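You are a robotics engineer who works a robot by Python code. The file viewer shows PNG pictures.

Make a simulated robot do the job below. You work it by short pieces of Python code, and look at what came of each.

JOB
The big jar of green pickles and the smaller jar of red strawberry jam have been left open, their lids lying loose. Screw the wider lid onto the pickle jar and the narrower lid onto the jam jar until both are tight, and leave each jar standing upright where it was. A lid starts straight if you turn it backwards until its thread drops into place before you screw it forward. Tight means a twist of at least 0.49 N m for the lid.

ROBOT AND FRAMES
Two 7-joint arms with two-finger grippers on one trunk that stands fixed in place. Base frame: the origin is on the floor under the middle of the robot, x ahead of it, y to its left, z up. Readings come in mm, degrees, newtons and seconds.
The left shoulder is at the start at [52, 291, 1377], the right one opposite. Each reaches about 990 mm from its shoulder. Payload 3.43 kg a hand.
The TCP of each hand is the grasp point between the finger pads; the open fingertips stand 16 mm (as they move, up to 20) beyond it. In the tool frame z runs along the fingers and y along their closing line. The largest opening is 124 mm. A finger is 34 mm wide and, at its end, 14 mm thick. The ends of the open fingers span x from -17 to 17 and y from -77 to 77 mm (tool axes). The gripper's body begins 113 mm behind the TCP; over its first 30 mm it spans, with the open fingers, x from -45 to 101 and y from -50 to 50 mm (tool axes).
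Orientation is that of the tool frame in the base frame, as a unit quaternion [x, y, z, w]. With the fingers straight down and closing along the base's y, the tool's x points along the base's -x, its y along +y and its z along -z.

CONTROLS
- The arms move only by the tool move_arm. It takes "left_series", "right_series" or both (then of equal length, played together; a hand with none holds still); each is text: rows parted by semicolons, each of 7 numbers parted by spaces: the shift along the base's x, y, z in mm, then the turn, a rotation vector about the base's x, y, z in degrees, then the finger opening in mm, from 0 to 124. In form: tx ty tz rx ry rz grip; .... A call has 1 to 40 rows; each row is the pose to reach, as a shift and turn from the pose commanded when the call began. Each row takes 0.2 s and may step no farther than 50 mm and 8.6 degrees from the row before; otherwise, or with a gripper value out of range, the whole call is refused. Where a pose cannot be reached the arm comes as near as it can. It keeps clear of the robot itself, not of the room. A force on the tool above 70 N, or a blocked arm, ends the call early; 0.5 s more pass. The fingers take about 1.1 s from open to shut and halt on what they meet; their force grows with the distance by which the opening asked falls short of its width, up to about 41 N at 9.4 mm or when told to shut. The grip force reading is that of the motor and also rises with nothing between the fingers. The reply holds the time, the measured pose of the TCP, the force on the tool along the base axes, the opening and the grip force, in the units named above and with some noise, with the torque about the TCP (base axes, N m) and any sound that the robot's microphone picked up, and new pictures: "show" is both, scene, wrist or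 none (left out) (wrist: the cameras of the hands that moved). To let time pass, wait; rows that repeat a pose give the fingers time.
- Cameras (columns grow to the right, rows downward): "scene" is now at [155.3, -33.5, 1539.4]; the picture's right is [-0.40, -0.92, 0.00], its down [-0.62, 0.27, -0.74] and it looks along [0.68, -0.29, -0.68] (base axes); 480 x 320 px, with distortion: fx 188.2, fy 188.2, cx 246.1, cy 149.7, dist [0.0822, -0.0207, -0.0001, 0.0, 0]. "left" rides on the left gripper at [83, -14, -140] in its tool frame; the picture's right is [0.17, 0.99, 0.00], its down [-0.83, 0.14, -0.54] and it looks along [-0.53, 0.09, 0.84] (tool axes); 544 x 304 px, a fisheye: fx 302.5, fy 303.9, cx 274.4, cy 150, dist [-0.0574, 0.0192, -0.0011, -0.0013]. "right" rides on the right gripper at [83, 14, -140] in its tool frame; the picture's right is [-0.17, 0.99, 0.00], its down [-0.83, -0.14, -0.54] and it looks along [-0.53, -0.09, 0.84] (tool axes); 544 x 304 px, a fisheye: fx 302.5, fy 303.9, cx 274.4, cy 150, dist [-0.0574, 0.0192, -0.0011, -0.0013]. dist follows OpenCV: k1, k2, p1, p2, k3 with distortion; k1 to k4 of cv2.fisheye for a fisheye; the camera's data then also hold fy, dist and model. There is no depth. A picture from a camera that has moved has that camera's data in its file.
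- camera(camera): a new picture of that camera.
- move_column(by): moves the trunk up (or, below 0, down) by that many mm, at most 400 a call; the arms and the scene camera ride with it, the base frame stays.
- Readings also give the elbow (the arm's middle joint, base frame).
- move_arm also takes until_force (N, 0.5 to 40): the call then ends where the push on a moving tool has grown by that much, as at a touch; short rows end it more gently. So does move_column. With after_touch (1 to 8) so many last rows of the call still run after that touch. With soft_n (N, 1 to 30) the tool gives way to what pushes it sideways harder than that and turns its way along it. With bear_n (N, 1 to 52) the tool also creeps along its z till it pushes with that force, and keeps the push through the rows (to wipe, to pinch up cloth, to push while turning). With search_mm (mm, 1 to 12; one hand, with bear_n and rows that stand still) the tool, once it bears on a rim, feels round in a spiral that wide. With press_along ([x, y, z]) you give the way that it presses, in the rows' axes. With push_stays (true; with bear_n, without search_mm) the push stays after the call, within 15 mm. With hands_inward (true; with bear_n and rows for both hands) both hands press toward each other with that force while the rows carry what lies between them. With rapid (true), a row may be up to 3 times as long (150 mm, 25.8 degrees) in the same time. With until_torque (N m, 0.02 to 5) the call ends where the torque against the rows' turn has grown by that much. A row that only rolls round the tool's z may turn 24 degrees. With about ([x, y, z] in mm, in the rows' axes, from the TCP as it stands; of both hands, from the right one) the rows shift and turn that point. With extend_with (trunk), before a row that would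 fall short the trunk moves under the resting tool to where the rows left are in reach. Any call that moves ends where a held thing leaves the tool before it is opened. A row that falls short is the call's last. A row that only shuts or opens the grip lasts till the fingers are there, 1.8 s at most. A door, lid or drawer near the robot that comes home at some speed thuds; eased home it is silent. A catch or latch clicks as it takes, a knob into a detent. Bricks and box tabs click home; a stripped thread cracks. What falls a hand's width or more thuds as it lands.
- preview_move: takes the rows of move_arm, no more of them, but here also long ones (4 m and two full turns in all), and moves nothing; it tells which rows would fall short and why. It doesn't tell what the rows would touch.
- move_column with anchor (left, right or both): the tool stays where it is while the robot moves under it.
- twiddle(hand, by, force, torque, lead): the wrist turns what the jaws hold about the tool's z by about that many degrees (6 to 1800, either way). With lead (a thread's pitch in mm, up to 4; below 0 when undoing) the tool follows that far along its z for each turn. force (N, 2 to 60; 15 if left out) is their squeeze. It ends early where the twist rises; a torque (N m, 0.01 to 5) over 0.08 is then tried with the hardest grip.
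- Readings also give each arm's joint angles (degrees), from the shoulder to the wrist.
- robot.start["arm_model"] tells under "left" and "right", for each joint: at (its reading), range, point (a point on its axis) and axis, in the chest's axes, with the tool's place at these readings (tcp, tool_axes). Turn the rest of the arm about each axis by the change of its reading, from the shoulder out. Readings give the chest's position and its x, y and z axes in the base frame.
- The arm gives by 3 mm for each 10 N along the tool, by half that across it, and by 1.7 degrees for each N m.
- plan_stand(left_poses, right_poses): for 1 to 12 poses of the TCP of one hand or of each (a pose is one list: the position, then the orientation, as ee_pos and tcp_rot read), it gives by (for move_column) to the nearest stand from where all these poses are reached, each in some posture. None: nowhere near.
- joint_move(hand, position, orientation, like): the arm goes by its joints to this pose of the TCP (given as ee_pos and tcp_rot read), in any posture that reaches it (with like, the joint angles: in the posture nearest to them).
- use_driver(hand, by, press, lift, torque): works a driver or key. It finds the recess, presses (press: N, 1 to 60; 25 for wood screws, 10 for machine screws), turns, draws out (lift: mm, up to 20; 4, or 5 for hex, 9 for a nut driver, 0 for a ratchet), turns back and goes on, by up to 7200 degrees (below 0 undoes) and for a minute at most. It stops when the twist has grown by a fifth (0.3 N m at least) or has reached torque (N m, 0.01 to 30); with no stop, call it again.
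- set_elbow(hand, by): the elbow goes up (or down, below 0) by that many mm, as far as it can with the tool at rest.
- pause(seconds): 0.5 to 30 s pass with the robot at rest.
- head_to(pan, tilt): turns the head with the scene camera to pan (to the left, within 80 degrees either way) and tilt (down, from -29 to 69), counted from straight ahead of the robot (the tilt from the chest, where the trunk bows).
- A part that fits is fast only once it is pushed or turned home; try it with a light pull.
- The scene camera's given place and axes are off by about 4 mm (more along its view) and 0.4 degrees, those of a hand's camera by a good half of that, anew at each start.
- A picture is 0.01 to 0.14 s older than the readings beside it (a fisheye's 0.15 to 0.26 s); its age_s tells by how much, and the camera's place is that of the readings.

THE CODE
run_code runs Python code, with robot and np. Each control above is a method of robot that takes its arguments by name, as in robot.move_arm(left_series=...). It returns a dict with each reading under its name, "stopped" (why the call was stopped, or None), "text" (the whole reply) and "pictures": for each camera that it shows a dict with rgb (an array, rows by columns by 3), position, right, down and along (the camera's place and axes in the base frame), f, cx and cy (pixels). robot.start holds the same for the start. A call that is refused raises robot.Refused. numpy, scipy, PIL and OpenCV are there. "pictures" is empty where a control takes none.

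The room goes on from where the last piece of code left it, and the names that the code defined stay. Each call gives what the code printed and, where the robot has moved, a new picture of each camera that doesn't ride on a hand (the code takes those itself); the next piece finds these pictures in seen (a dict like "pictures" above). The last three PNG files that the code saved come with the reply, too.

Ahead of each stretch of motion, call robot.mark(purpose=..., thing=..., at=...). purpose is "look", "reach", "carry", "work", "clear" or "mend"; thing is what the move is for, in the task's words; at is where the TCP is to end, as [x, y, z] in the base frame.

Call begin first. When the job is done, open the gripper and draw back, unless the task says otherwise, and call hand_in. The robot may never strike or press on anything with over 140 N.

Request:
begin()

```text
The code runs in /workdir/runs/start0.
time_s: 0.0
left_ee_pos: [352.6, 42.3, 1287.8]
left_tcp_rot: [0.0, 1.0, 0.001, 0.0]
left_force: [1.2, -0.4, -0.4]
left_ft_torque: [0.0, 0.0, 0.01]
left_gripper_width: 124.1
left_grasp_force: 0.0
left_joint angles: [154.0, 11.0, -94.5, 118.3, -70.4, 40.1, -157.4]
left_elbow: [327.5, 333.7, 1645.7]
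right_ee_pos: [466.7, -476.5, 1228.0]
right_tcp_rot: [0.0, 1.0, 0.0, 0.0]
right_force: [0.2, 0.7, 0.0]
right_ft_torque: [0.01, 0.02, 0.01]
right_gripper_width: 124.1
right_grasp_force: 0.1
right_joint angles: [-7.9, 131.6, 27.4, 108.1, -70.8, 31.9, 133.5]
right_elbow: [199.8, -571.0, 1600.6]
trunk travel left (down, up): [-525.0, 66.0]
chest position: [33.0, 0.2, 1382.4]
chest axes: [[0.9433, -0.0002, -0.3321], [0.0002, 1.0, 0.0], [0.3321, -0.0001, 0.9433]]
head pan, tilt: [-23.5, 42.6]
at 0 s; pictures: scene
```

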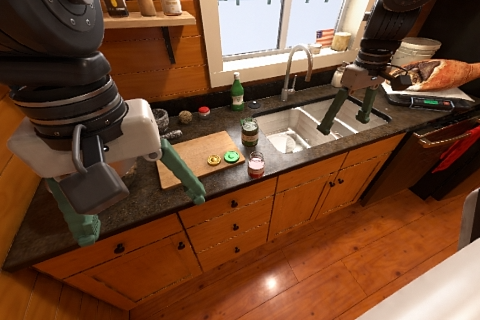

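```python
import pprint
from PIL import Image
s=robot.start
for k,v in s.items():
    if k not in('pictures','text'): print(k,v)
p=s['pictures']['scene']
print({k:v for k,v in p.items() if k!='rgb'})
im=Image.fromarray(p['rgb'])
im.resize((1440,960),Image.LANCZOS).save('a.png')
im.crop((190,100,290,200)).resize((1000,1000),Image.BICUBIC).save('b.png')
```

```text
stopped None
time_s 0.0
left_ee_pos [352.6, 42.3, 1287.8]
left_tcp_rot [0.0, 1.0, 0.001, 0.0]
left_force [1.2, -0.4, -0.4]
left_ft_torque [0.0, 0.0, 0.01]
left_gripper_width 124.1
left_grasp_force 0.0
left_joint angles [154.0, 11.0, -94.5, 118.3, -70.4, 40.1, -157.4]
left_elbow [327.5, 333.7, 1645.7]
right_ee_pos [466.7, -476.5, 1228.0]
right_tcp_rot [0.0, 1.0, 0.0, 0.0]
right_force [0.2, 0.7, 0.0]
right_ft_torque [0.01, 0.02, 0.01]
right_gripper_width 124.1
right_grasp_force 0.1
right_joint angles [-7.9, 131.6, 27.4, 108.1, -70.8, 31.9, 133.5]
right_elbow [199.8, -571.0, 1600.6]
trunk travel left (down, up) [-525.0, 66.0]
chest position [33.0, 0.2, 1382.4]
chest axes [[0.9433, -0.0002, -0.3321], [0.0002, 1.0, 0.0], [0.3321, -0.0001, 0.9433]]
head pan, tilt [-23.5, 42.6]
arm_model {'left': {'at': [153.97, 11.04, -94.52, 118.27, -70.38, 40.1, -157.42], 'range': [[-66.0, 170.0], [-23.0, 147.0], [-147.0, 147.0], [2.0, 144.0], [-84.0, 84.0], [-115.0, 115.0], [-172.0, 172.0]], 'point': [[20.0, 216.0, 0.0], [20.0, 291.0, 0.0], [69.7, 313.1, 101.8], [190.7, 333.2, 343.8], [186.6, 61.9, 289.1], [252.0, 42.1, 247.0], [270.2, 42.1, 195.1]], 'axis': [[0.0, -1.0, 0.0], [-0.8986, 0.0, 0.4388], [-0.4307, -0.1915, -0.882], [0.8892, 0.0773, -0.451], [-0.4525, 0.2948, -0.8416], [0.3625, 0.9231, 0.1284], [-0.3318, -0.001, 0.9434]], 'slides': [False, False, False, False, False, False, False], 'tcp': [333.2, 42.3, 15.9], 'tool_axes':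 [[-0.9434, 0.0007, -0.3318], [0.0004, 1.0, 0.0011], [0.3318, 0.001, -0.9434]]}, 'right': {'at': [-7.9, 131.58, 27.39, 108.08, -70.75, 31.93, 133.46], 'range': [[-66.0, 170.0], [-23.0, 147.0], [-147.0, 147.0], [2.0, 144.0], [-84.0, 84.0], [-115.0, 115.0], [-172.0, 172.0]], 'point': [[20.0, -216.1, 0.0], [20.0, -291.0, 0.0], [30.5, -377.3, 75.9], [84.9, -569.0, 260.0], [331.3, -445.2, 283.3], [381.5, -476.0, 228.8], [399.8, -476.0, 176.9]], 'axis': [[0.0, -1.0, 0.0], [-0.9905, 0.0, 0.1374], [0.0912, -0.748, 0.6574], [-0.3644, 0.5893, 0.7211], [0.3743, -0.6163, 0.6928], [0.6849, 0.6874, 0.2415], [0.3325, 0.0, -0.9431]], 'slides': [False, False, False, False, False, False, False], 'tcp': [463.0, -476.0, -2.3], 'tool_axes': [[-0.9431, 0.0005, -0.3325], [0.0005, 1.0, 0.0002], [0.3325, 0.0, -0.9431]]}}
{'position': array([ 155.3,  -33.5, 1539.4]), 'right': array([-0.3985, -0.9172,  0.    ]), 'down': array([-0.6203,  0.2695, -0.7366]), 'along': array([ 0.6756, -0.2936, -0.6763]), 'f': 188.2, 'cx': 246.1, 'cy': 149.7, 'fy': 188.2, 'dist': array([ 0.0822, -0.0207, -0.0001,  0.    ,  0.    ]), 'model': 'radial', 'age_s': 0.114}
at 0 s; pictures: a.png, b.png
```

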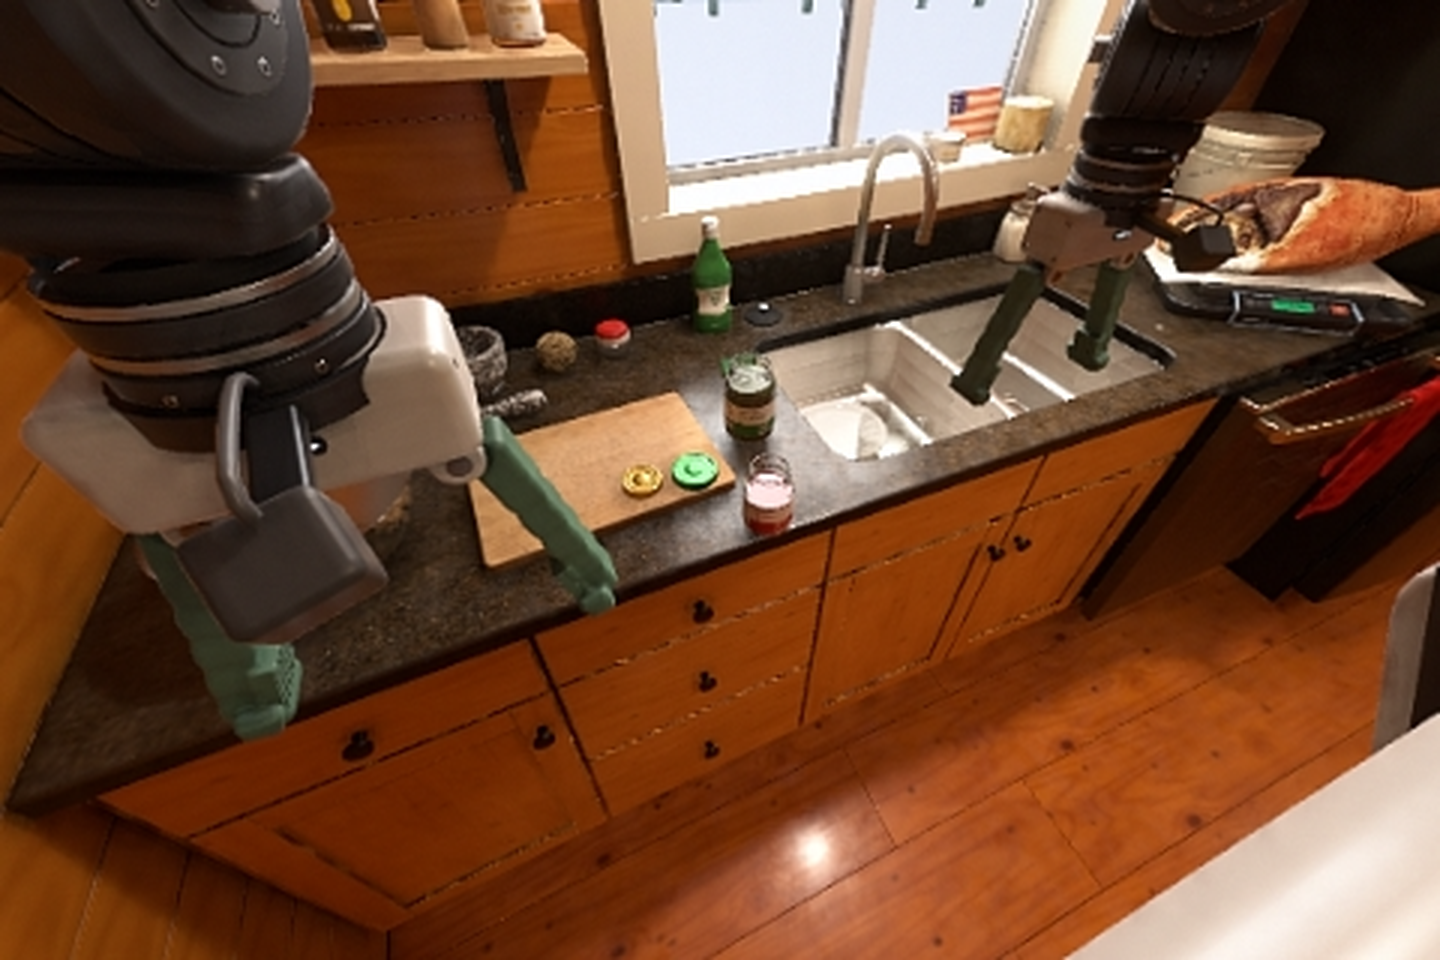

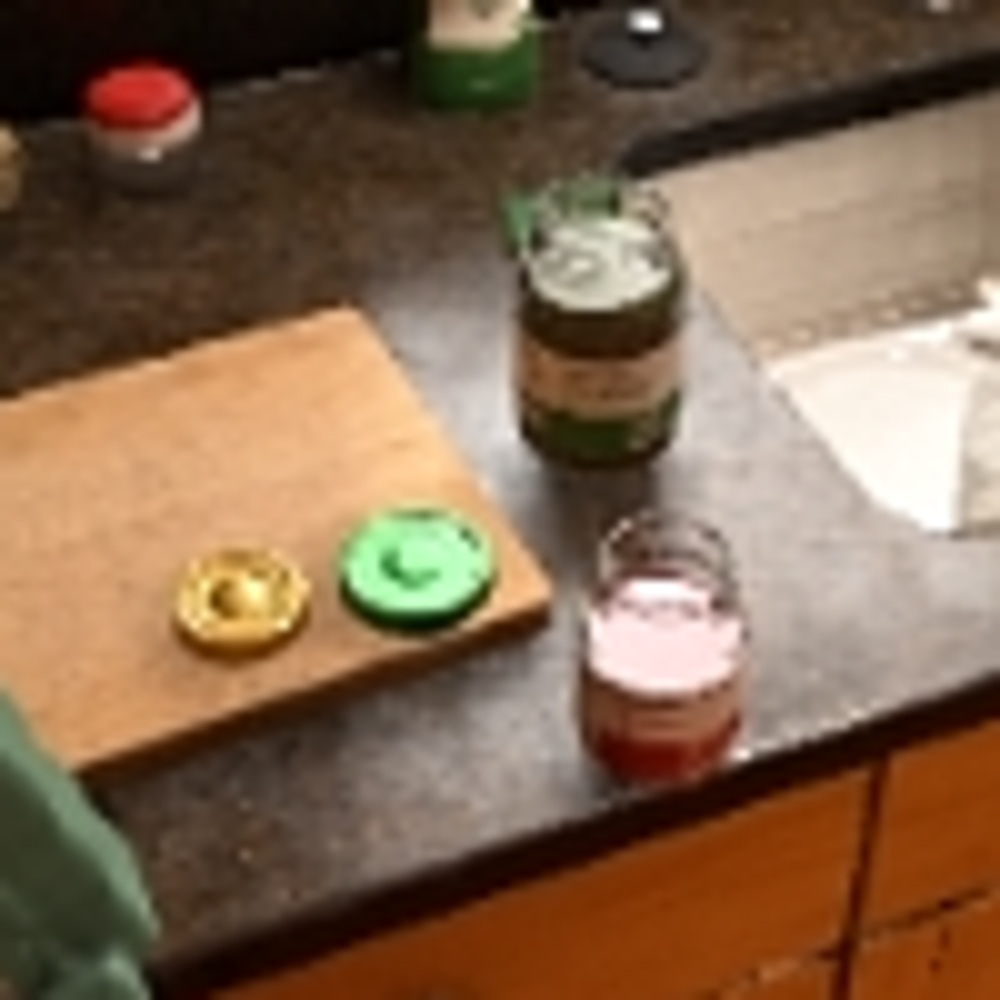

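```python
import cv2
from scipy.spatial.transform import Rotation as R
P0={}
for c in ['left','right','scene']:
    r=robot.camera(camera=c); P0[c]=r['pictures'][c]
    print({k:v for k,v in P0[c].items() if k!='rgb'})
    if c!='scene':
        Image.fromarray(P0[c]['rgb']).resize((1632,912),Image.BICUBIC).save(c+'.png')
print(r['text'])
```

```text
{'position': array([ 267.6,   29.1, 1427.7]), 'right': array([-1.636e-01,  9.865e-01,  9.000e-04]), 'down': array([0.8311, 0.1374, 0.5389]), 'along': array([ 0.5315,  0.0889, -0.8423]), 'f': 302.5, 'cx': 274.4, 'cy': 150.0, 'fy': 303.9, 'dist': array([-0.0574,  0.0192, -0.0011, -0.0013]), 'model': 'fisheye', 'age_s': 0.174}
{'position': array([ 385.8, -461.9, 1367.5]), 'right': array([1.67e-01, 9.86e-01, 4.00e-04]), 'down': array([ 0.8302, -0.1407,  0.5394]), 'along': array([ 0.5319, -0.0897, -0.842 ]), 'f': 302.5, 'cx': 274.4, 'cy': 150.0, 'fy': 303.9, 'dist': array([-0.0574,  0.0192, -0.0011, -0.0013]), 'model': 'fisheye', 'age_s': 0.199}
{'position': array([ 155.3,  -33.5, 1539.4]), 'right': array([-0.3985, -0.9172,  0.    ]), 'down': array([-0.6203,  0.2695, -0.7366]), 'along': array([ 0.6756, -0.2936, -0.6763]), 'f': 188.2, 'cx': 246.1, 'cy': 149.7, 'fy': 188.2, 'dist': array([ 0.0822, -0.0207, -0.0001,  0.    ,  0.    ]), 'model': 'radial', 'age_s': 0.114}
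taken
at 0 s; pictures: left.png, right.png
```

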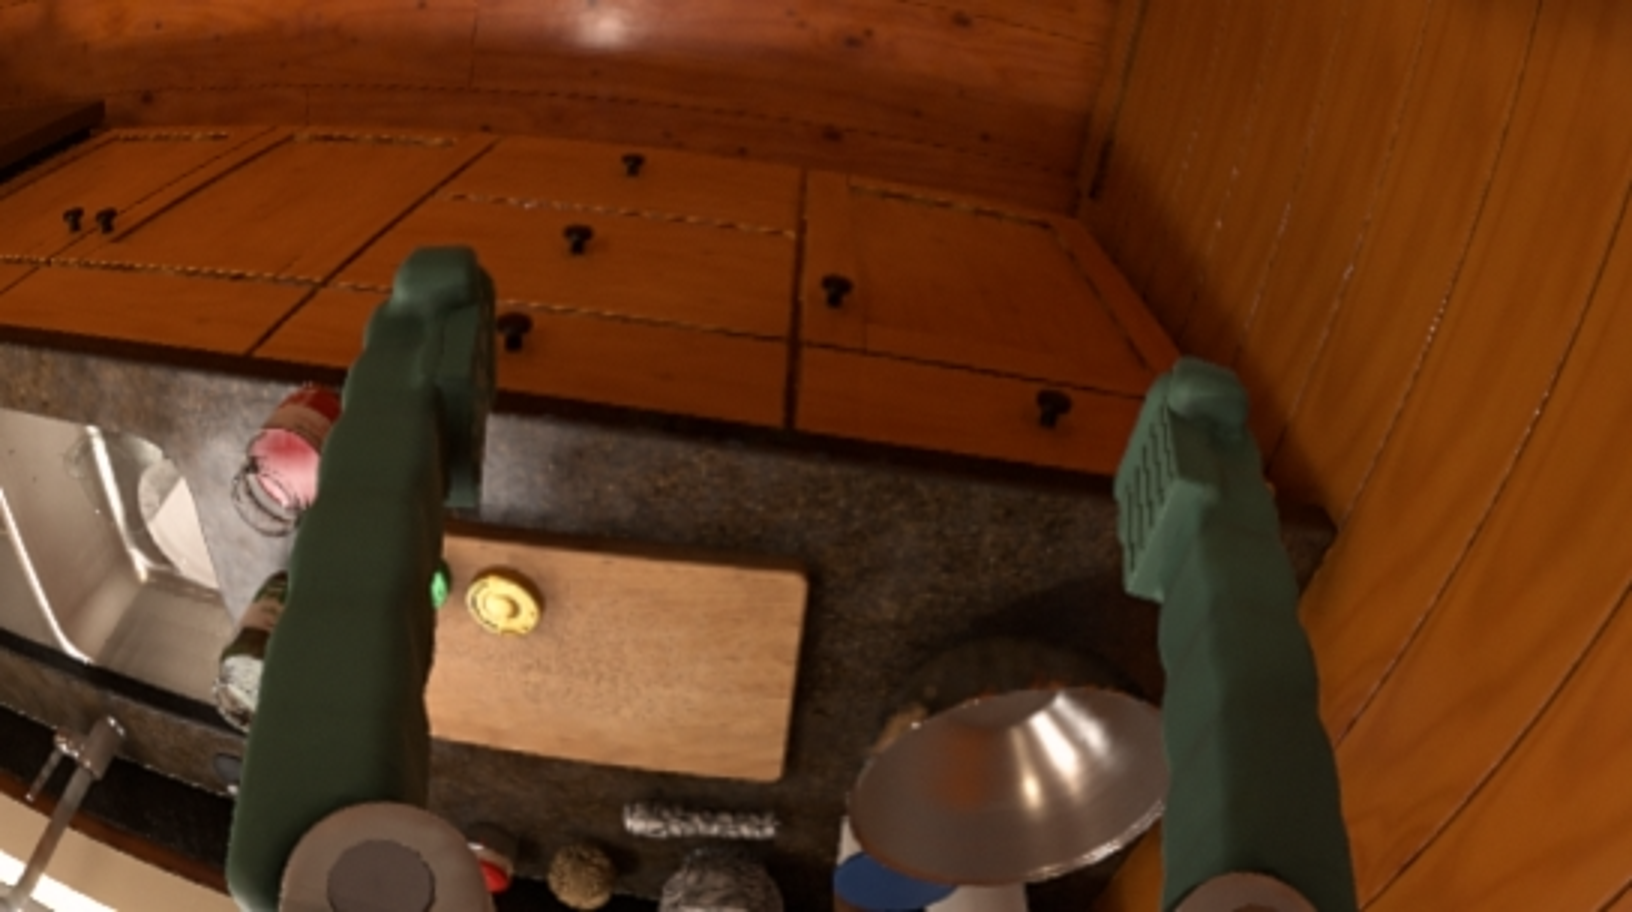

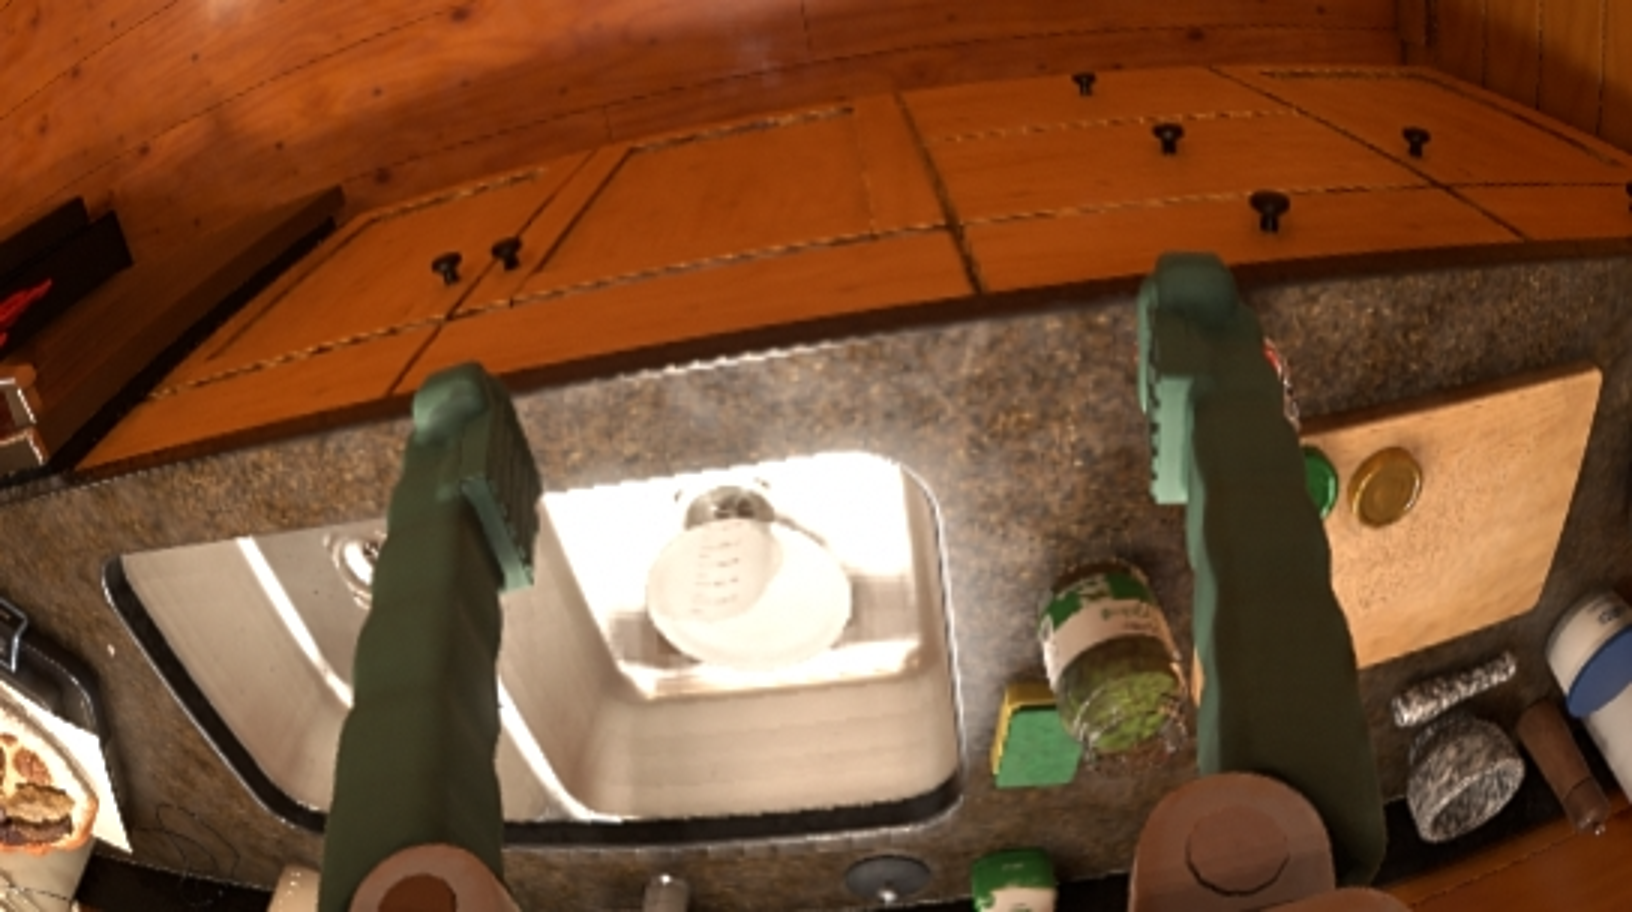

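```python
def Kof(p): return np.array([[p['f'],0,p['cx']],[0,p.get('fy',p['f']),p['cy']],[0,0,1.]])
def Rof(p): return np.stack([p['right'],p['down'],p['along']],1)
def ray(p,u,v):
    pts=np.array([[[u,v]]],float)
    if p['model']=='fisheye': n=cv2.fisheye.undistortPoints(pts,Kof(p),np.array(p['dist'],float))[0,0]
    else: n=cv2.undistortPointsIter(pts,Kof(p),np.array(p['dist'],float),None,None,(3,100,1e-9))[0,0]
    d=Rof(p)@np.array([n[0],n[1],1.]); return d/np.linalg.norm(d)
def proj(p,X):
    X=np.atleast_2d(np.array(X,float)); c=(X-p['position'])@np.linalg.inv(Rof(p)).T
    if p['model']=='fisheye':
        r=np.hypot(c[:,0],c[:,1]); th=np.arctan2(r,c[:,2]); k=p['dist']
        td=th*(1+k[0]*th**2+k[1]*th**4+k[2]*th**6+k[3]*th**8); sc=td/np.maximum(r,1e-9)
        return np.stack([p['f']*c[:,0]*sc+p['cx'],p['fy']*c[:,1]*sc+p['cy']],1)
    return cv2.projectPoints(c,np.zeros(3),np.zeros(3),Kof(p),np.array(p['dist'],float))[0][:,0]
def onz(p,u,v,z):
    d=ray(p,u,v); return p['position']+d*(z-p['position'][2])/d[2]
def tri(obs):
    A=np.zeros((3,3));b=np.zeros(3);L=[]
    for p,u,v in obs:
        d=ray(p,u,v);M=np.eye(3)-np.outer(d,d);A+=M;b+=M@p['position'];L.append((M,p['position']))
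    X=np.linalg.solve(A,b); return X.round(1),[round(float(np.linalg.norm(M@(X-o))),1) for M,o in L]
def s3(x,y,k=3): return ((x+.5)/k-.5,(y+.5)/k-.5)
def sb(x,y): return (190+(x+.5)/10-.5,100+(y+.5)/10-.5)
S,L,Rr=P0['scene'],P0['left'],P0['right']
print('gold',tri([(S,*sb(241,595)),(L,*s3(503,603)),(Rr,*s3(1387,487))]))
print('board near-left corner',tri([(S,*s3(486,566)),(L,*s3(806,573)),(Rr,*s3(1601,370))]))
print('board far-left corner',tri([(L,*s3(781,781)),(Rr,*s3(1540,607))]))
print('knob',tri([(S,*s3(703,612)),(L,*s3(514,328)),(Rr,*s3(1269,207))]))
print('jam mouth',tri([(S,*sb(668,562)),(L,*s3(272,495))]))
print('pickle mouth',tri([(S,*sb(598,220)),(Rr,*s3(1130,720))]))
def crop(p,box,k,name,pts=None):
    im=Image.fromarray(p['rgb']).crop(box).resize(((box[2]-box[0])*k,(box[3]-box[1])*k),Image.BICUBIC)
    if pts is not None:
        a=np.array(im)
        for q,col in pts:
            for u,v in q:
                cv2.circle(a,(int(round((u-box[0]+.5)*k-.5)),int(round((v-box[1]+.5)*k-.5))),1,col,-1)
        im=Image.fromarray(a)
    im.save(name)
crop(Rr,(320,130,500,280),7,'a.png')
crop(L,(50,110,200,260),7,'b.png')
```

```text
gold (array([ 746. , -136.6,  946. ]), [2.7, 1.2, 1.8])
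board near-left corner (array([688.8,  86.9, 930.2]), [2.4, 2.6, 0.3])
board far-left corner (array([927.6,  99.8, 938.3]), [0.6, 0.6])
knob (array([ 599.6, -169.8,  786. ]), [2.3, 2.7, 0.9])
jam mouth (array([ 626.1, -283. , 1014.5]), [3.5, 3.5])
pickle mouth (array([ 830.5, -345.6, 1029.2]), [6.3, 6.3])
at 0 s; pictures: a.png, b.png
```

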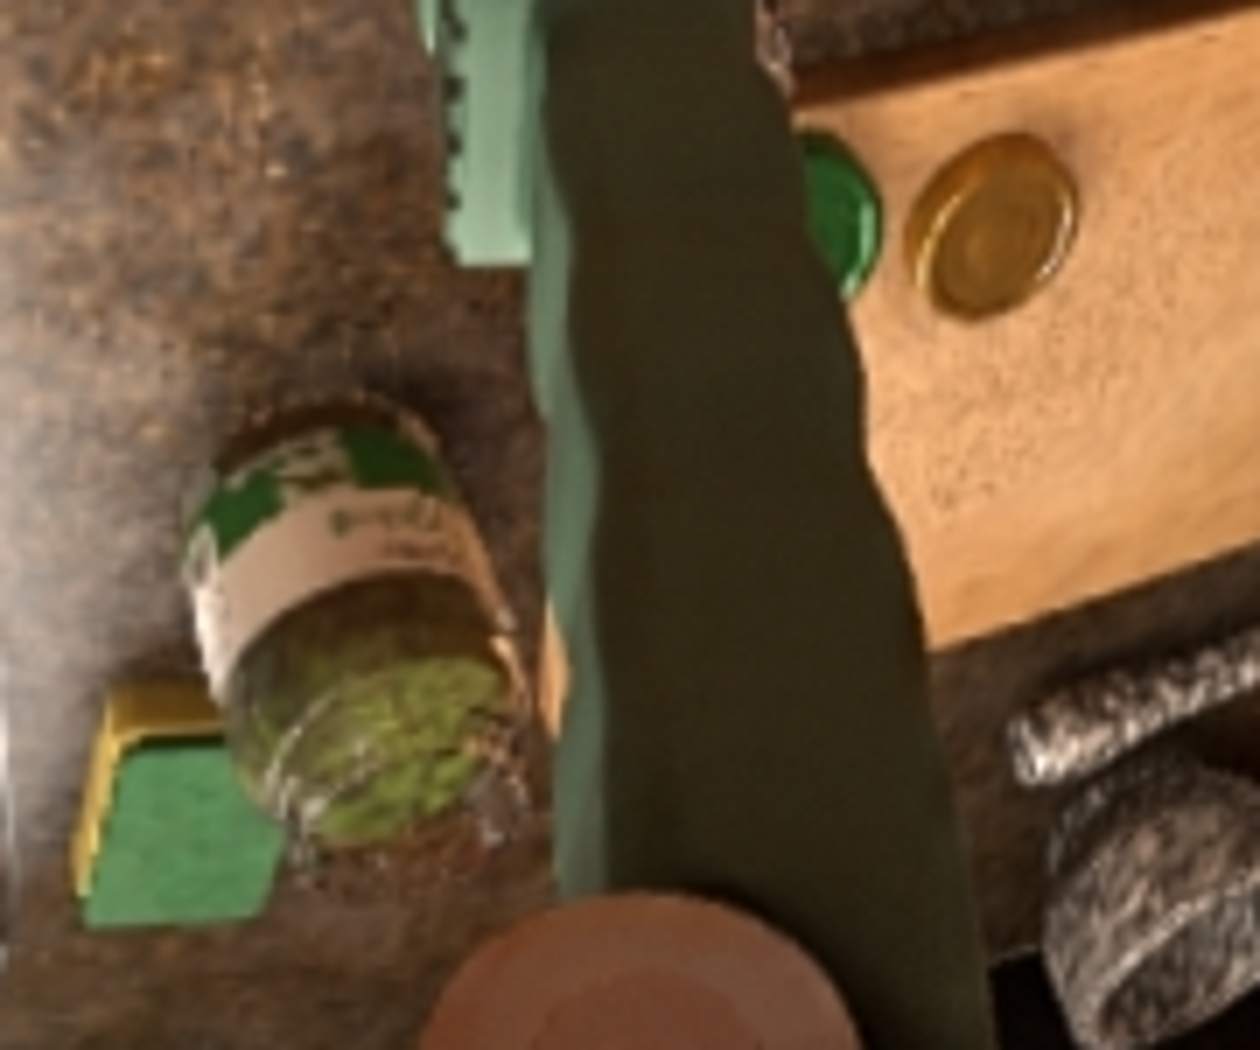

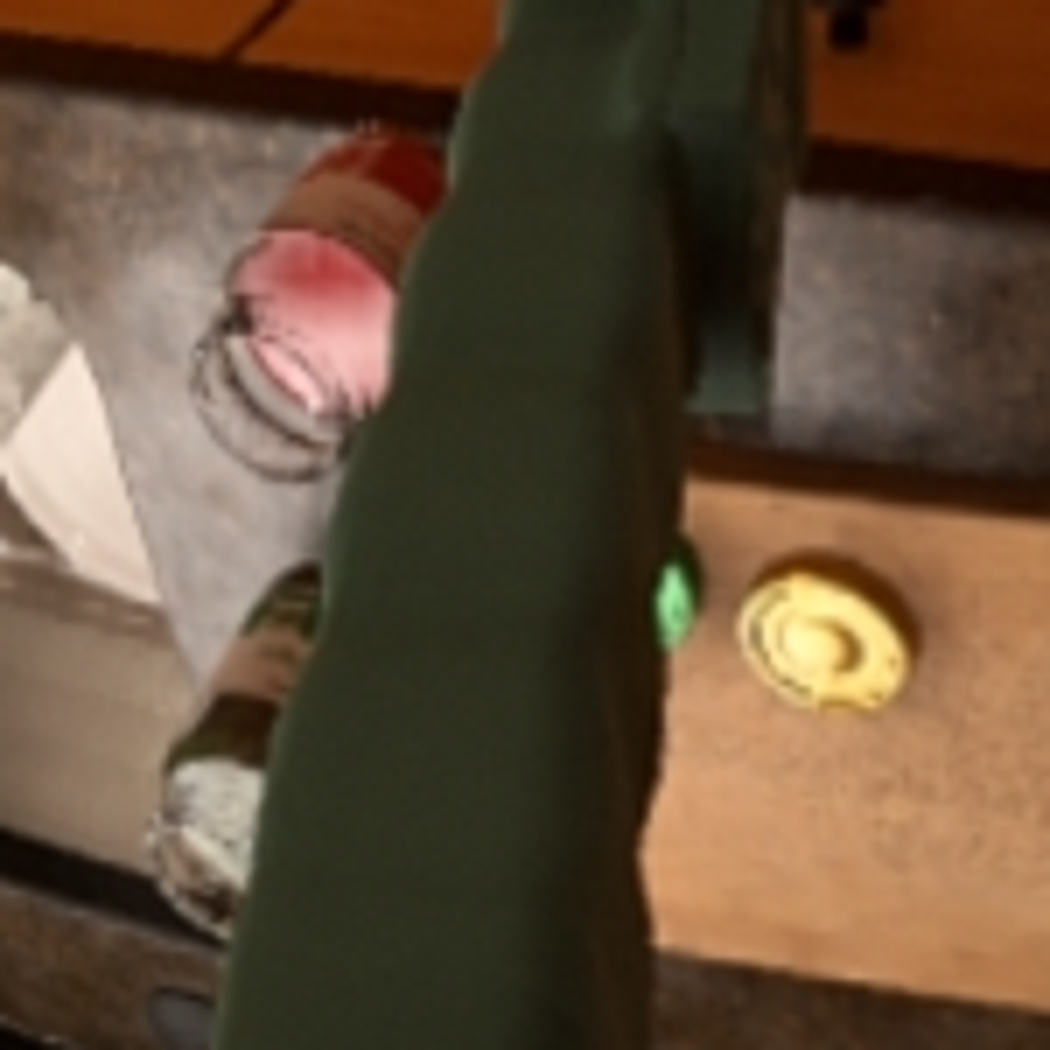

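```python
def avg(c,n=6):
    ps=[robot.camera(camera=c)['pictures'][c] for _ in range(n)]
    p=dict(ps[-1]); p['rgb']=np.mean([q['rgb'].astype(float) for q in ps],0).round().astype(np.uint8)
    for k in('position','right','down','along'): p[k]=np.mean([q[k] for q in ps],0)
    return p
S=avg('scene');L=avg('left');Rr=avg('right')
def circ(x,y,z,r,n=60):
    a=np.linspace(0,2*np.pi,n,endpoint=False); return np.stack([x+r*np.cos(a),y+r*np.sin(a),z+0*a],1)
M=[circ(746,-137,946,31),circ(*onz(S,*sb(417,560),947),36),circ(630,-283,1015,29),circ(630,-283,915,36),circ(815,-335,1050,35),circ(815,-335,915,45)]
print(onz(S,*sb(417,560),947))
def over(p,box,k,name,M): crop(p,box,k,name,[(proj(p,m),(0,255,255)) for m in M])
over(S,(195,105,275,190),12,'a.png',M);over(Rr,(320,130,500,280),7,'b.png',M);over(L,(50,110,200,260),7,'c.png',M)
def pose(pos,Rm): return list(map(float,pos))+list(R.from_matrix(Rm).as_quat())
def down(yaw=0): return R.from_euler('z',yaw,degrees=True).as_matrix()@np.diag([-1.,1,-1])
def side(az,pitch):
    # fingers point along azimuth az, pitched down; camera on top
    a,b=np.radians([az,pitch]); z=np.array([np.cos(a)*np.cos(b),np.sin(a)*np.cos(b),-np.sin(b)])
    y=np.array([np.sin(a),-np.cos(a),0]); return np.stack([np.cross(y,z),y,z],1)
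for nm,kw in [('Rdown pickle',dict(right_poses=[pose([815,-335,1060],down())])),('Ldown pickle',dict(left_poses=[pose([815,-335,1060],down())])),('Ldown jam',dict(left_poses=[pose([630,-283,1020],down())])),('Lside pickle',dict(left_poses=[pose([815,-335,980],side(-45,20))])),('Rside pickle',dict(right_poses=[pose([815,-335,980],side(30,20))]))]:
    try: print(nm,robot.plan_stand(**kw)['text'])
    except Exception as e: print(nm,e)
```

```text
[ 738.01674121 -213.88265288  947.        ]
Rdown pickle by: None
Ldown pickle by: None
Ldown jam by: None
Lside pickle by: None
Rside pickle by: -100.0
at 0 s; pictures: scene, a.png, b.png, c.png
```

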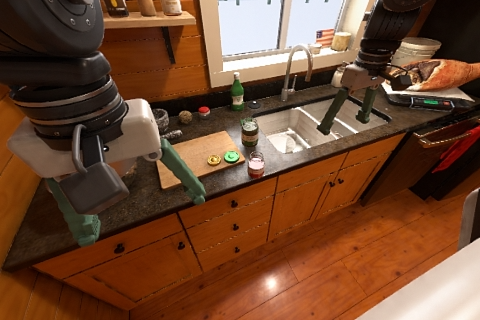

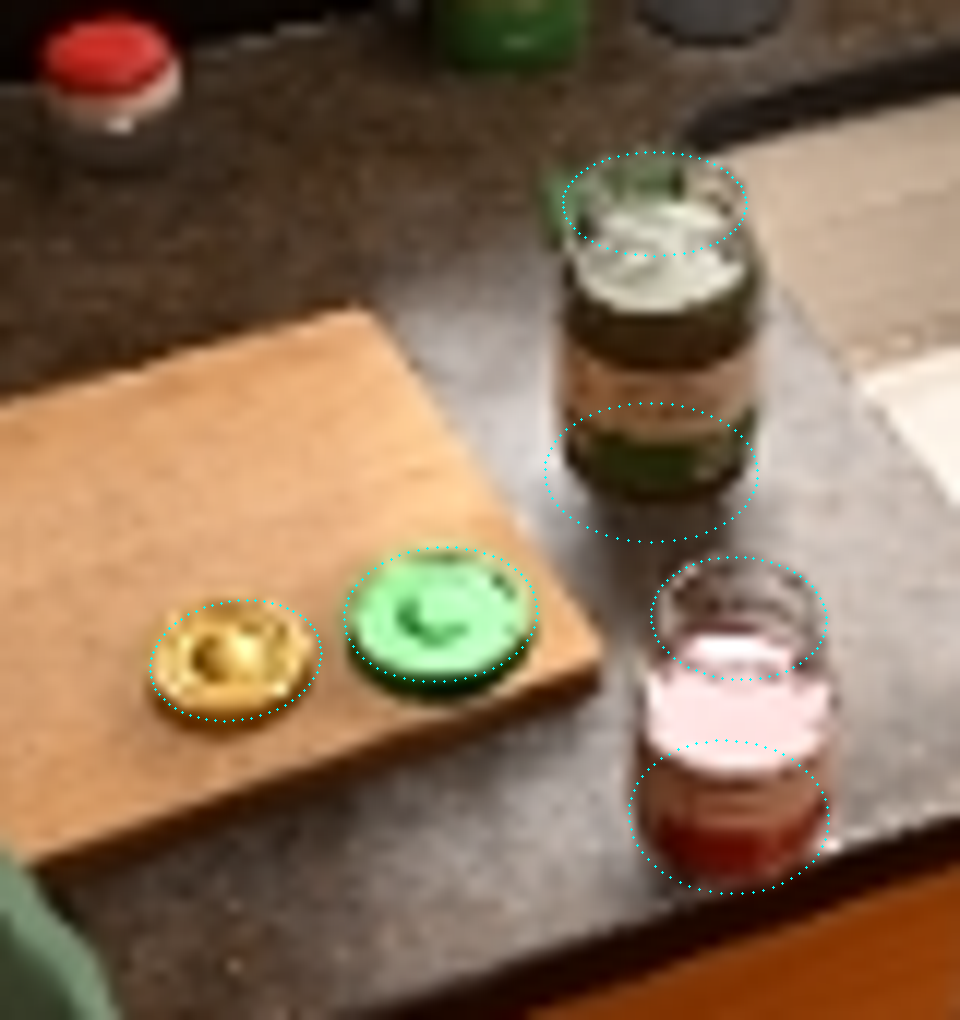

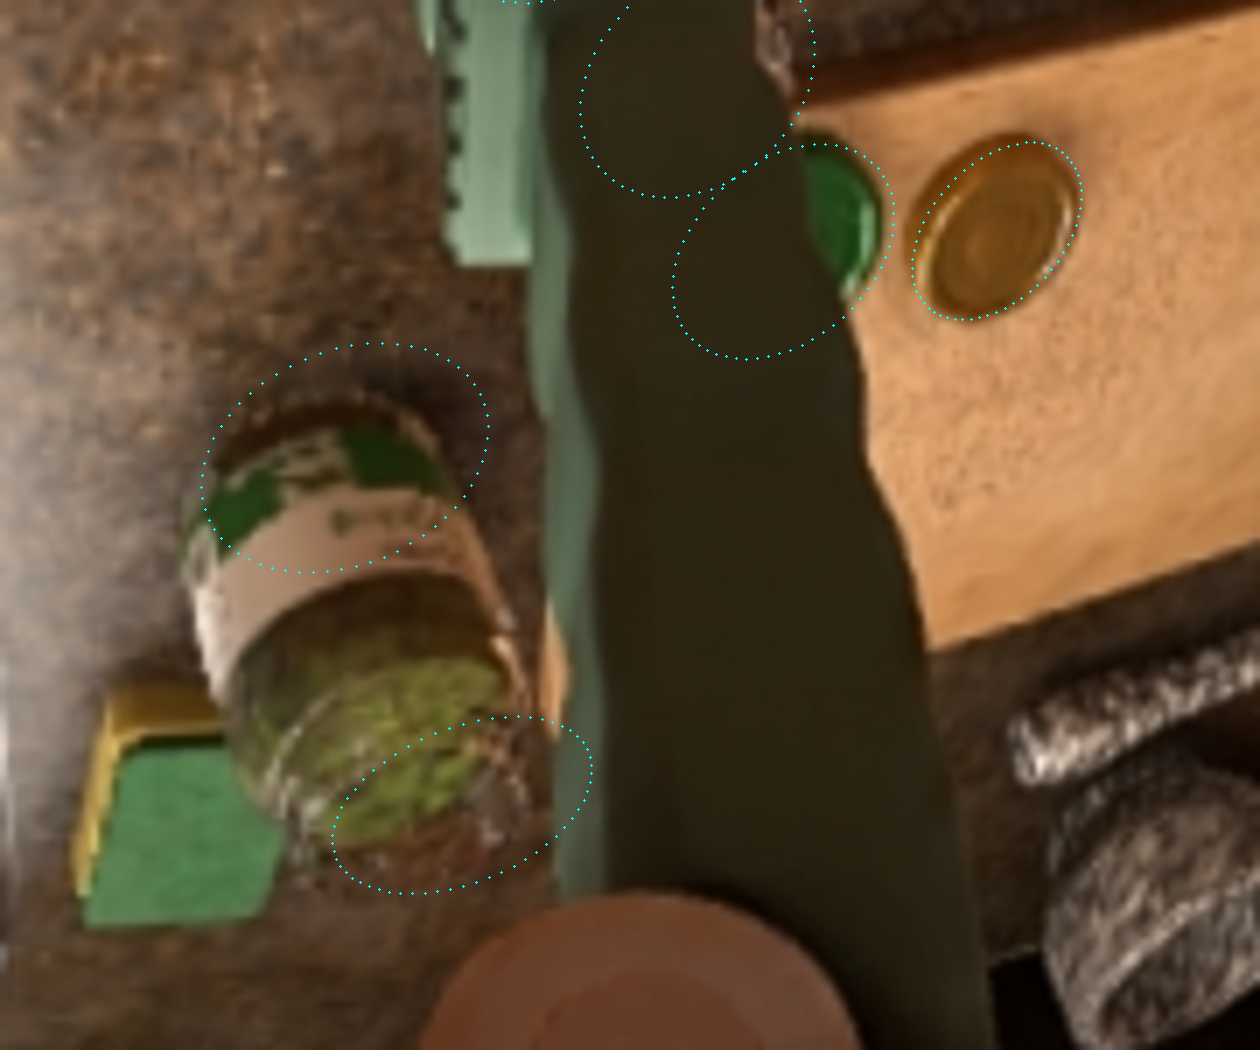

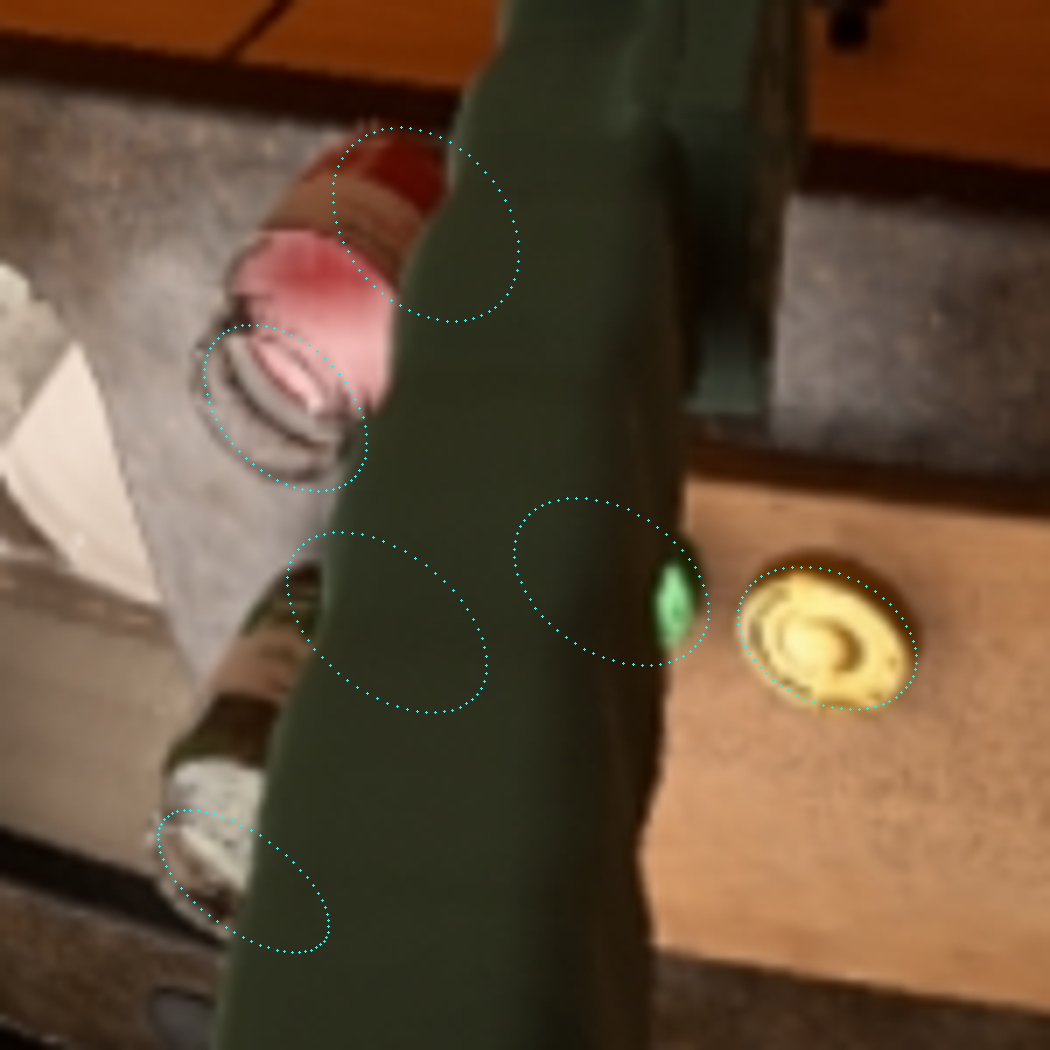

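```python
def ps(**kw):
    try: return robot.plan_stand(**kw)['by']
    except Exception as e: return str(e)
print(robot.plan_stand(left_poses=[pose([600,0,1060],down())]))
for nm,pt in [('gold',[746,-137,950]),('green',[738,-214,950]),('jam',[630,-283,1020])]:
    print(nm,'L',ps(left_poses=[pose(pt,down())]),'R',ps(right_poses=[pose(pt,down())]))
for y in [100,0,-100,-200,-300]:
    print(y,[(x,ps(left_poses=[pose([x,y,950],down())]),ps(left_poses=[pose([x,y,1060],down())])) for x in (550,600,650,700,750)])
```

```text
{'stopped': None, 'text': 'by: -100.0', 'by': -100.0, 'pictures': {}}
gold L None R -100.0
green L None R -300.0
jam L None R 0.0
100 [(550, 0.0, 0.0), (600, -100.0, 0.0), (650, -200.0, -100.0), (700, -300.0, 0.0), (750, -100.0, None)]
0 [(550, -100.0, 0.0), (600, -100.0, -100.0), (650, 0.0, None), (700, -100.0, None), (750, None, None)]
-100 [(550, None, None), (600, None, None), (650, None, None), (700, None, None), (750, None, None)]
-200 [(550, None, None), (600, None, None), (650, None, None), (700, None, None), (750, None, None)]
-300 [(550, None, None), (600, None, None), (650, None, None), (700, None, None), (750, None, None)]
at 0 s; pictures: scene
```

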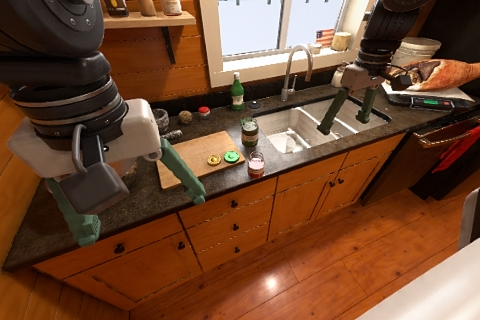

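```python
AM=robot.start['arm_model']
from scipy.optimize import least_squares
def fk_chest(h,q,full=False):
    m=AM[h]; Rm=np.eye(3); t=np.zeros(3); pts=[]
    for i in range(7):
        a=np.array(m['axis'][i]);a=a/np.linalg.norm(a);p=np.array(m['point'][i])
        pts.append(Rm@p+t)
        Ri=R.from_rotvec(a*np.radians(q[i]-m['at'][i])).as_matrix()
        t=t+Rm@(p-Ri@p); Rm=Rm@Ri
    T=np.array(m['tool_axes']).T
    if full: return Rm@np.array(m['tcp'])+t,Rm@T,np.array(pts)
    return Rm@np.array(m['tcp'])+t,Rm@T
C0=(np.array(s['chest position']),np.array(s['chest axes']).T)
def fk(h,q,C):
    p,Rm,pts=fk_chest(h,q,True); return C[0]+C[1]@p,C[1]@Rm,C[0]+pts@C[1].T
for h in('left','right'):
    p,Rm,pts=fk(h,s[h+'_joint angles'],C0); print(p,Rm.round(2),pts.round())
    print(np.linalg.norm(pts[3]-pts[1]),np.linalg.norm(pts[5]-pts[3]),np.linalg.norm(p-pts[5]))
    for e in (2,10,20,30,40):
        q=list(s[h+'_joint angles']);q[3]=e;pts=fk(h,q,C0)[2];print(e,np.linalg.norm(pts[5]-pts[1]))
def row(st,h,pos,Rm,g):
    d=np.array(pos)-st[h+'_ee_pos']; rv=(R.from_matrix(Rm)*R.from_quat(st[h+'_tcp_rot']).inv()).as_rotvec(degrees=True)
    return ' '.join('%.2f'%v for v in [*d,*rv,g])
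print(robot.preview_move(right_series=row(s,'right',[738,-214,950],down(),100))['text'])
print(robot.preview_move(right_series=row(s,'right',[825,-345,1060],down(),100))['text'])
print(robot.preview_move(left_series=row(s,'left',[630,-283,960],side(-50,20),100))['text'])
print(robot.preview_move(left_series=row(s,'left',[650,-100,1060],down(),100))['text'])
```

```text
[ 352.37735503   42.43727712 1286.75314115] [[-1.  0.  0.]
 [ 0.  1.  0.]
 [-0.  0. -1.]] [[  52.  216. 1376.]
 [  52.  291. 1376.]
 [ 133.  313. 1455.]
 [ 327.  333. 1644.]
 [ 305.   62. 1593.]
 [ 352.   42. 1532.]
 [ 352.   42. 1477.]]
386.17633442485715 312.81387971657125 244.96329050764467
2 691.8380073280325
10 693.8342612640353
20 691.7002696703843
30 684.4408547419687
40 672.115710714716
[ 468.75984354 -476.025409   1226.5113926 ] [[-1.  0.  0.]
 [ 0.  1. -0.]
 [-0. -0. -1.]] [[  52. -216. 1376.]
 [  52. -291. 1376.]
 [  87. -377. 1444.]
 [ 199. -569. 1600.]
 [ 439. -445. 1540.]
 [ 469. -476. 1472.]
 [ 469. -476. 1417.]]
386.14614618162545 312.3565172179121 245.0628068109504
2 691.2993071722901
10 693.2973545335618
20 691.1706438618269
30 683.92408372951
40 671.6173034886427
right hand would fall short: row 1 (row 1: joint 2, 5 at its end (1 is at the shoulder); short by 200.0 mm and 0.0 degrees; another posture of the arm reaches the last pose; with extend_with the robot looks for a place from which the rows are in reach)
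right hand would fall short: row 1 (row 1: joint 2, 5 at its end (1 is at the shoulder); short by 207.0 mm and 0.0 degrees; the last pose is in reach with the trunk moved by -150.0 mm; with extend_with the robot looks for a place from which the rows are in reach)
every row is in reach
left hand would fall short: row 1 (row 1: the arm would meet the robot's body; short by 221.0 mm and 0.0 degrees; no clear posture reaches the last pose from here; it does with the tool turned by [-11.0, -11.0, 0.0] degrees about the base axes; with extend_with the robot looks for a place from which the rows are in reach)
at 0 s; pictures: scene
```

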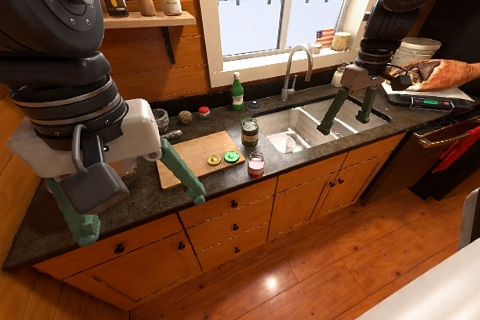

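```python
import re,time
def pv(h,pos,Rm,st=None):
    st=st or s
    t=robot.preview_move(**{h+'_series':row(st,h,pos,Rm,100)})['text']
    if 'every row' in t: return 'ok'
    if 'another posture' in t: return 'post'
    m=re.search(r'trunk moved by (-?[\d.]+)',t)
    return m.group(1) if m else '-'
t0=time.time()
for zw in (1350,1200,1050,900):
    out=[]
    for xw in range(680,1060,30):
        Rm=side(0,0); pos=np.array([xw,-330,zw])+245*Rm[:,2]
        out.append((xw,pv('right',pos,Rm),ps(right_poses=[pose(pos,Rm)])))
    print(zw,out,time.time()-t0)
```

```text
1350 [(680, 'post', -100.0), (710, 'post', -100.0), (740, 'post', -100.0), (770, 'post', -100.0), (800, '-50.0', None), (830, '-', None), (860, '-', None), (890, '-', None), (920, '-', None), (950, '-', None), (980, '-', None), (1010, '-', None), (1040, '-', None)] 8.040388345718384
1200 [(680, 'post', -200.0), (710, 'post', -300.0), (740, 'post', -300.0), (770, 'post', -300.0), (800, '-50.0', -300.0), (830, '-150.0', None), (860, '-', None), (890, '-', None), (920, '-', None), (950, '-', None), (980, '-', None), (1010, '-', None), (1040, '-', None)] 15.628723382949829
1050 [(680, 'post', -200.0), (710, 'post', -300.0), (740, '-150.0', -400.0), (770, '-200.0', -400.0), (800, '-150.0', -500.0), (830, '-250.0', -500.0), (860, '-300.0', None), (890, '-450.0', None), (920, '-', None), (950, '-', None), (980, '-', None), (1010, '-', None), (1040, '-', None)] 23.292518138885498
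900 [(680, '-150.0', -300.0), (710, '-200.0', -400.0), (740, '-250.0', -400.0), (770, '-300.0', -500.0), (800, '-350.0', -500.0), (830, '-400.0', -500.0), (860, '-350.0', -500.0), (890, '-450.0', None), (920, '-', None), (950, '-', None), (980, '-', None), (1010, '-', None), (1040, '-', None)] 31.308764934539795
at 0 s; pictures: scene
```

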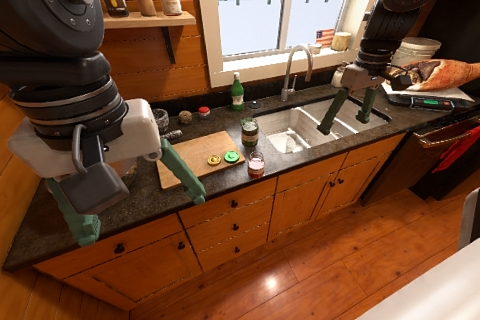

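```python
rng=np.random.default_rng(0)
LIM=np.array(AM['left']['range'])
def ik(h,pos,Rm,C,q0,w=0.02,mid=True):
    q0=np.clip(q0,LIM[:,0]+1,LIM[:,1]-1)
    def f(q):
        p,Rq,_=fk(h,q,C)
        reg=((q-LIM.mean(1))/(np.diff(LIM)[:,0]/2))**3*1.0 if mid else (q-q0)*w
        if mid: reg[6]*=0.2
        return np.r_[p-pos,R.from_matrix(Rq@Rm.T).as_rotvec(degrees=True)*3,reg]
    r=least_squares(f,q0,bounds=(LIM[:,0],LIM[:,1]),max_nfev=60)
    return r.x,np.linalg.norm(r.fun[:6]),np.linalg.norm(r.fun[6:])
def iks(h,pos,Rm,C,n=8):
    out=[]
    for i in range(n):
        q,e,c=ik(h,np.array(pos,float),Rm,C,rng.uniform(LIM[:,0],LIM[:,1]))
        if e<2 and not any(np.abs(q-o[1]).max()<8 for o in out): out.append((round(c,2),q.round(),fk(h,q,C)[2][3].round()))
    return sorted(out,key=lambda o:o[0])
def Cg(xs,zs,pit):
    Rm=R.from_euler('y',pit,degrees=True).as_matrix(); return (np.array([xs,0,zs])-Rm@[20,0,0],Rm)
C=Cg(170,1076,40)
for nm,h,pos,Rm in [('green','right',[738,-214,952],down()),('work','right',[770,-335,1060],down()),('jam','right',[630,-283,1022],down()),('pick','left',[825,-345,975],side(-48,15)),('workL','left',[770,-335,975],side(-60,15)),('jamL','left',[630,-283,955],side(-55,20))]:
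    print(nm); [print('  ',o) for o in iks(h,pos,Rm,C,6)]
print('sponge',[onz(Rr,*s3(*uv),945).round() for uv in [(1012,712),(996,786),(1072,783)]])
print('sink edge',[onz(Rr,*s3(*uv),915).round() for uv in [(935,495),(950,600),(963,780)]])
print('board right',[onz(S,*sb(*uv),933).round() for uv in [(551,590),(350,308)]])
print('edge',[onz(Rr,*s3(*uv),915).round() for uv in [(800,350),(1100,295),(1400,275)]])
```

```text
green
   (np.float64(1.35), array([ 167.,   14., -127.,   75.,  -75.,   41.,  145.]), array([ 483., -359., 1291.]))
work
jam
pick
   (np.float64(0.8), array([121., -16., -78.,  57., -17., -27., -99.]), array([ 529.,  157., 1026.]))
workL
   (np.float64(0.62), array([ 119.,   -8.,  -77.,   70.,  -21.,  -21., -101.]), array([ 541.,  204., 1014.]))
jamL
sponge [array([ 895., -411.,  945.]), array([ 985., -425.,  945.]), array([ 999., -362.,  945.])]
sink edge [array([ 715., -448.,  915.]), array([ 803., -446.,  915.]), array([1012., -450.,  915.])]
board right [array([ 709., -267.,  933.]), array([ 948., -252.,  933.])]
edge [array([ 604., -512.,  915.]), array([ 596., -341.,  915.]), array([ 604., -133.,  915.])]
at 0 s; pictures: none, as the robot has not moved
```

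```python
# fast FK
def _rot(a,t):
    K=np.array([[0,-a[2],a[1]],[a[2],0,-a[0]],[-a[1],a[0],0]]); return np.eye(3)+np.sin(t)*K+(1-np.cos(t))*K@K
_AX={h:[np.array(a)/np.linalg.norm(a) for a in AM[h]['axis']] for h in AM}
def fk_chest(h,q,full=False):
    m=AM[h]; Rm=np.eye(3); t=np.zeros(3); pts=[]
    for i in range(7):
        p=np.array(m['point'][i]); pts.append(Rm@p+t)
        Ri=_rot(_AX[h][i],np.radians(q[i]-m['at'][i])); t=t+Rm@(p-Ri@p); Rm=Rm@Ri
    return Rm@np.array(m['tcp'])+t,Rm@np.array(m['tool_axes']).T,np.array(pts)
def ik2(h,pos,Rm,C,q0,free7=True):
    lo,hi=LIM[:,0].copy(),LIM[:,1].copy()
    if free7: lo[6],hi[6]=-720,720
    q0=np.clip(q0,lo+1,hi-1)
    def f(q):
        p,Rq,_=fk(h,q,C)
        reg=((q-LIM.mean(1))/(np.diff(LIM)[:,0]/2))**5*1.0; reg[6]=0
        return np.r_[p-pos,(Rq-Rm).ravel()*100,reg]
    r=least_squares(f,q0,bounds=(lo,hi),max_nfev=150)
    q=r.x.copy(); q[6]=(q[6]+180)%360-180
    return q,np.linalg.norm(r.fun[:12]),np.min(np.minimum(q-lo,hi-q)[:6])
def iks(h,pos,Rm,C,n=8):
    out=[]
    for i in range(n):
        q,e,c=ik2(h,np.array(pos,float),Rm,C,rng.uniform(LIM[:,0],LIM[:,1]))
        if e<2 and not any(np.abs(q-o[1]).max()<10 for o in out): out.append((round(float(c)),q.round(),fk(h,q,C)[2][3].round()))
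    return sorted(out,key=lambda o:-o[0])
t0=time.time()
for C in (Cg(135,1226,30),Cg(170,1076,35),Cg(170,1076,45)):
  print(C[0])
  for nm,h,pos,Rm in [('green','right',[738,-214,952],down()),('work','right',[760,-335,1060],down()),('jam','right',[630,-283,1022],down())]:
    print(nm); [print('  ',o) for o in iks(h,pos,Rm,C,8)]
print(time.time()-t0)
```

```text
[ 117.67949192    0.         1236.        ]
green
   (15, array([ 140.,   14., -125.,   70.,  -69.,   28.,  145.]), array([ 498., -358., 1340.]))
work
   (10, array([ 150.,   17., -137.,   59.,  -74.,   43.,  125.]), array([ 469., -384., 1395.]))
jam
   (0, array([-27., 147.,  59., 100., -74.,  25., 153.]), array([ 428., -477., 1396.]))
[ 153.61695911    0.         1087.47152873]
green
   (7, array([ 163.,   14., -127.,   76.,  -74.,   42.,  145.]), array([ 483., -359., 1292.]))
work
jam
[ 155.85786438    0.         1090.14213562]
green
   (0, array([ 170.,   15., -122.,   74.,  -80.,   38.,  143.]), array([ 490., -365., 1279.]))
work
jam
10.009222745895386
at 0 s; pictures: none, as the robot has not moved
```

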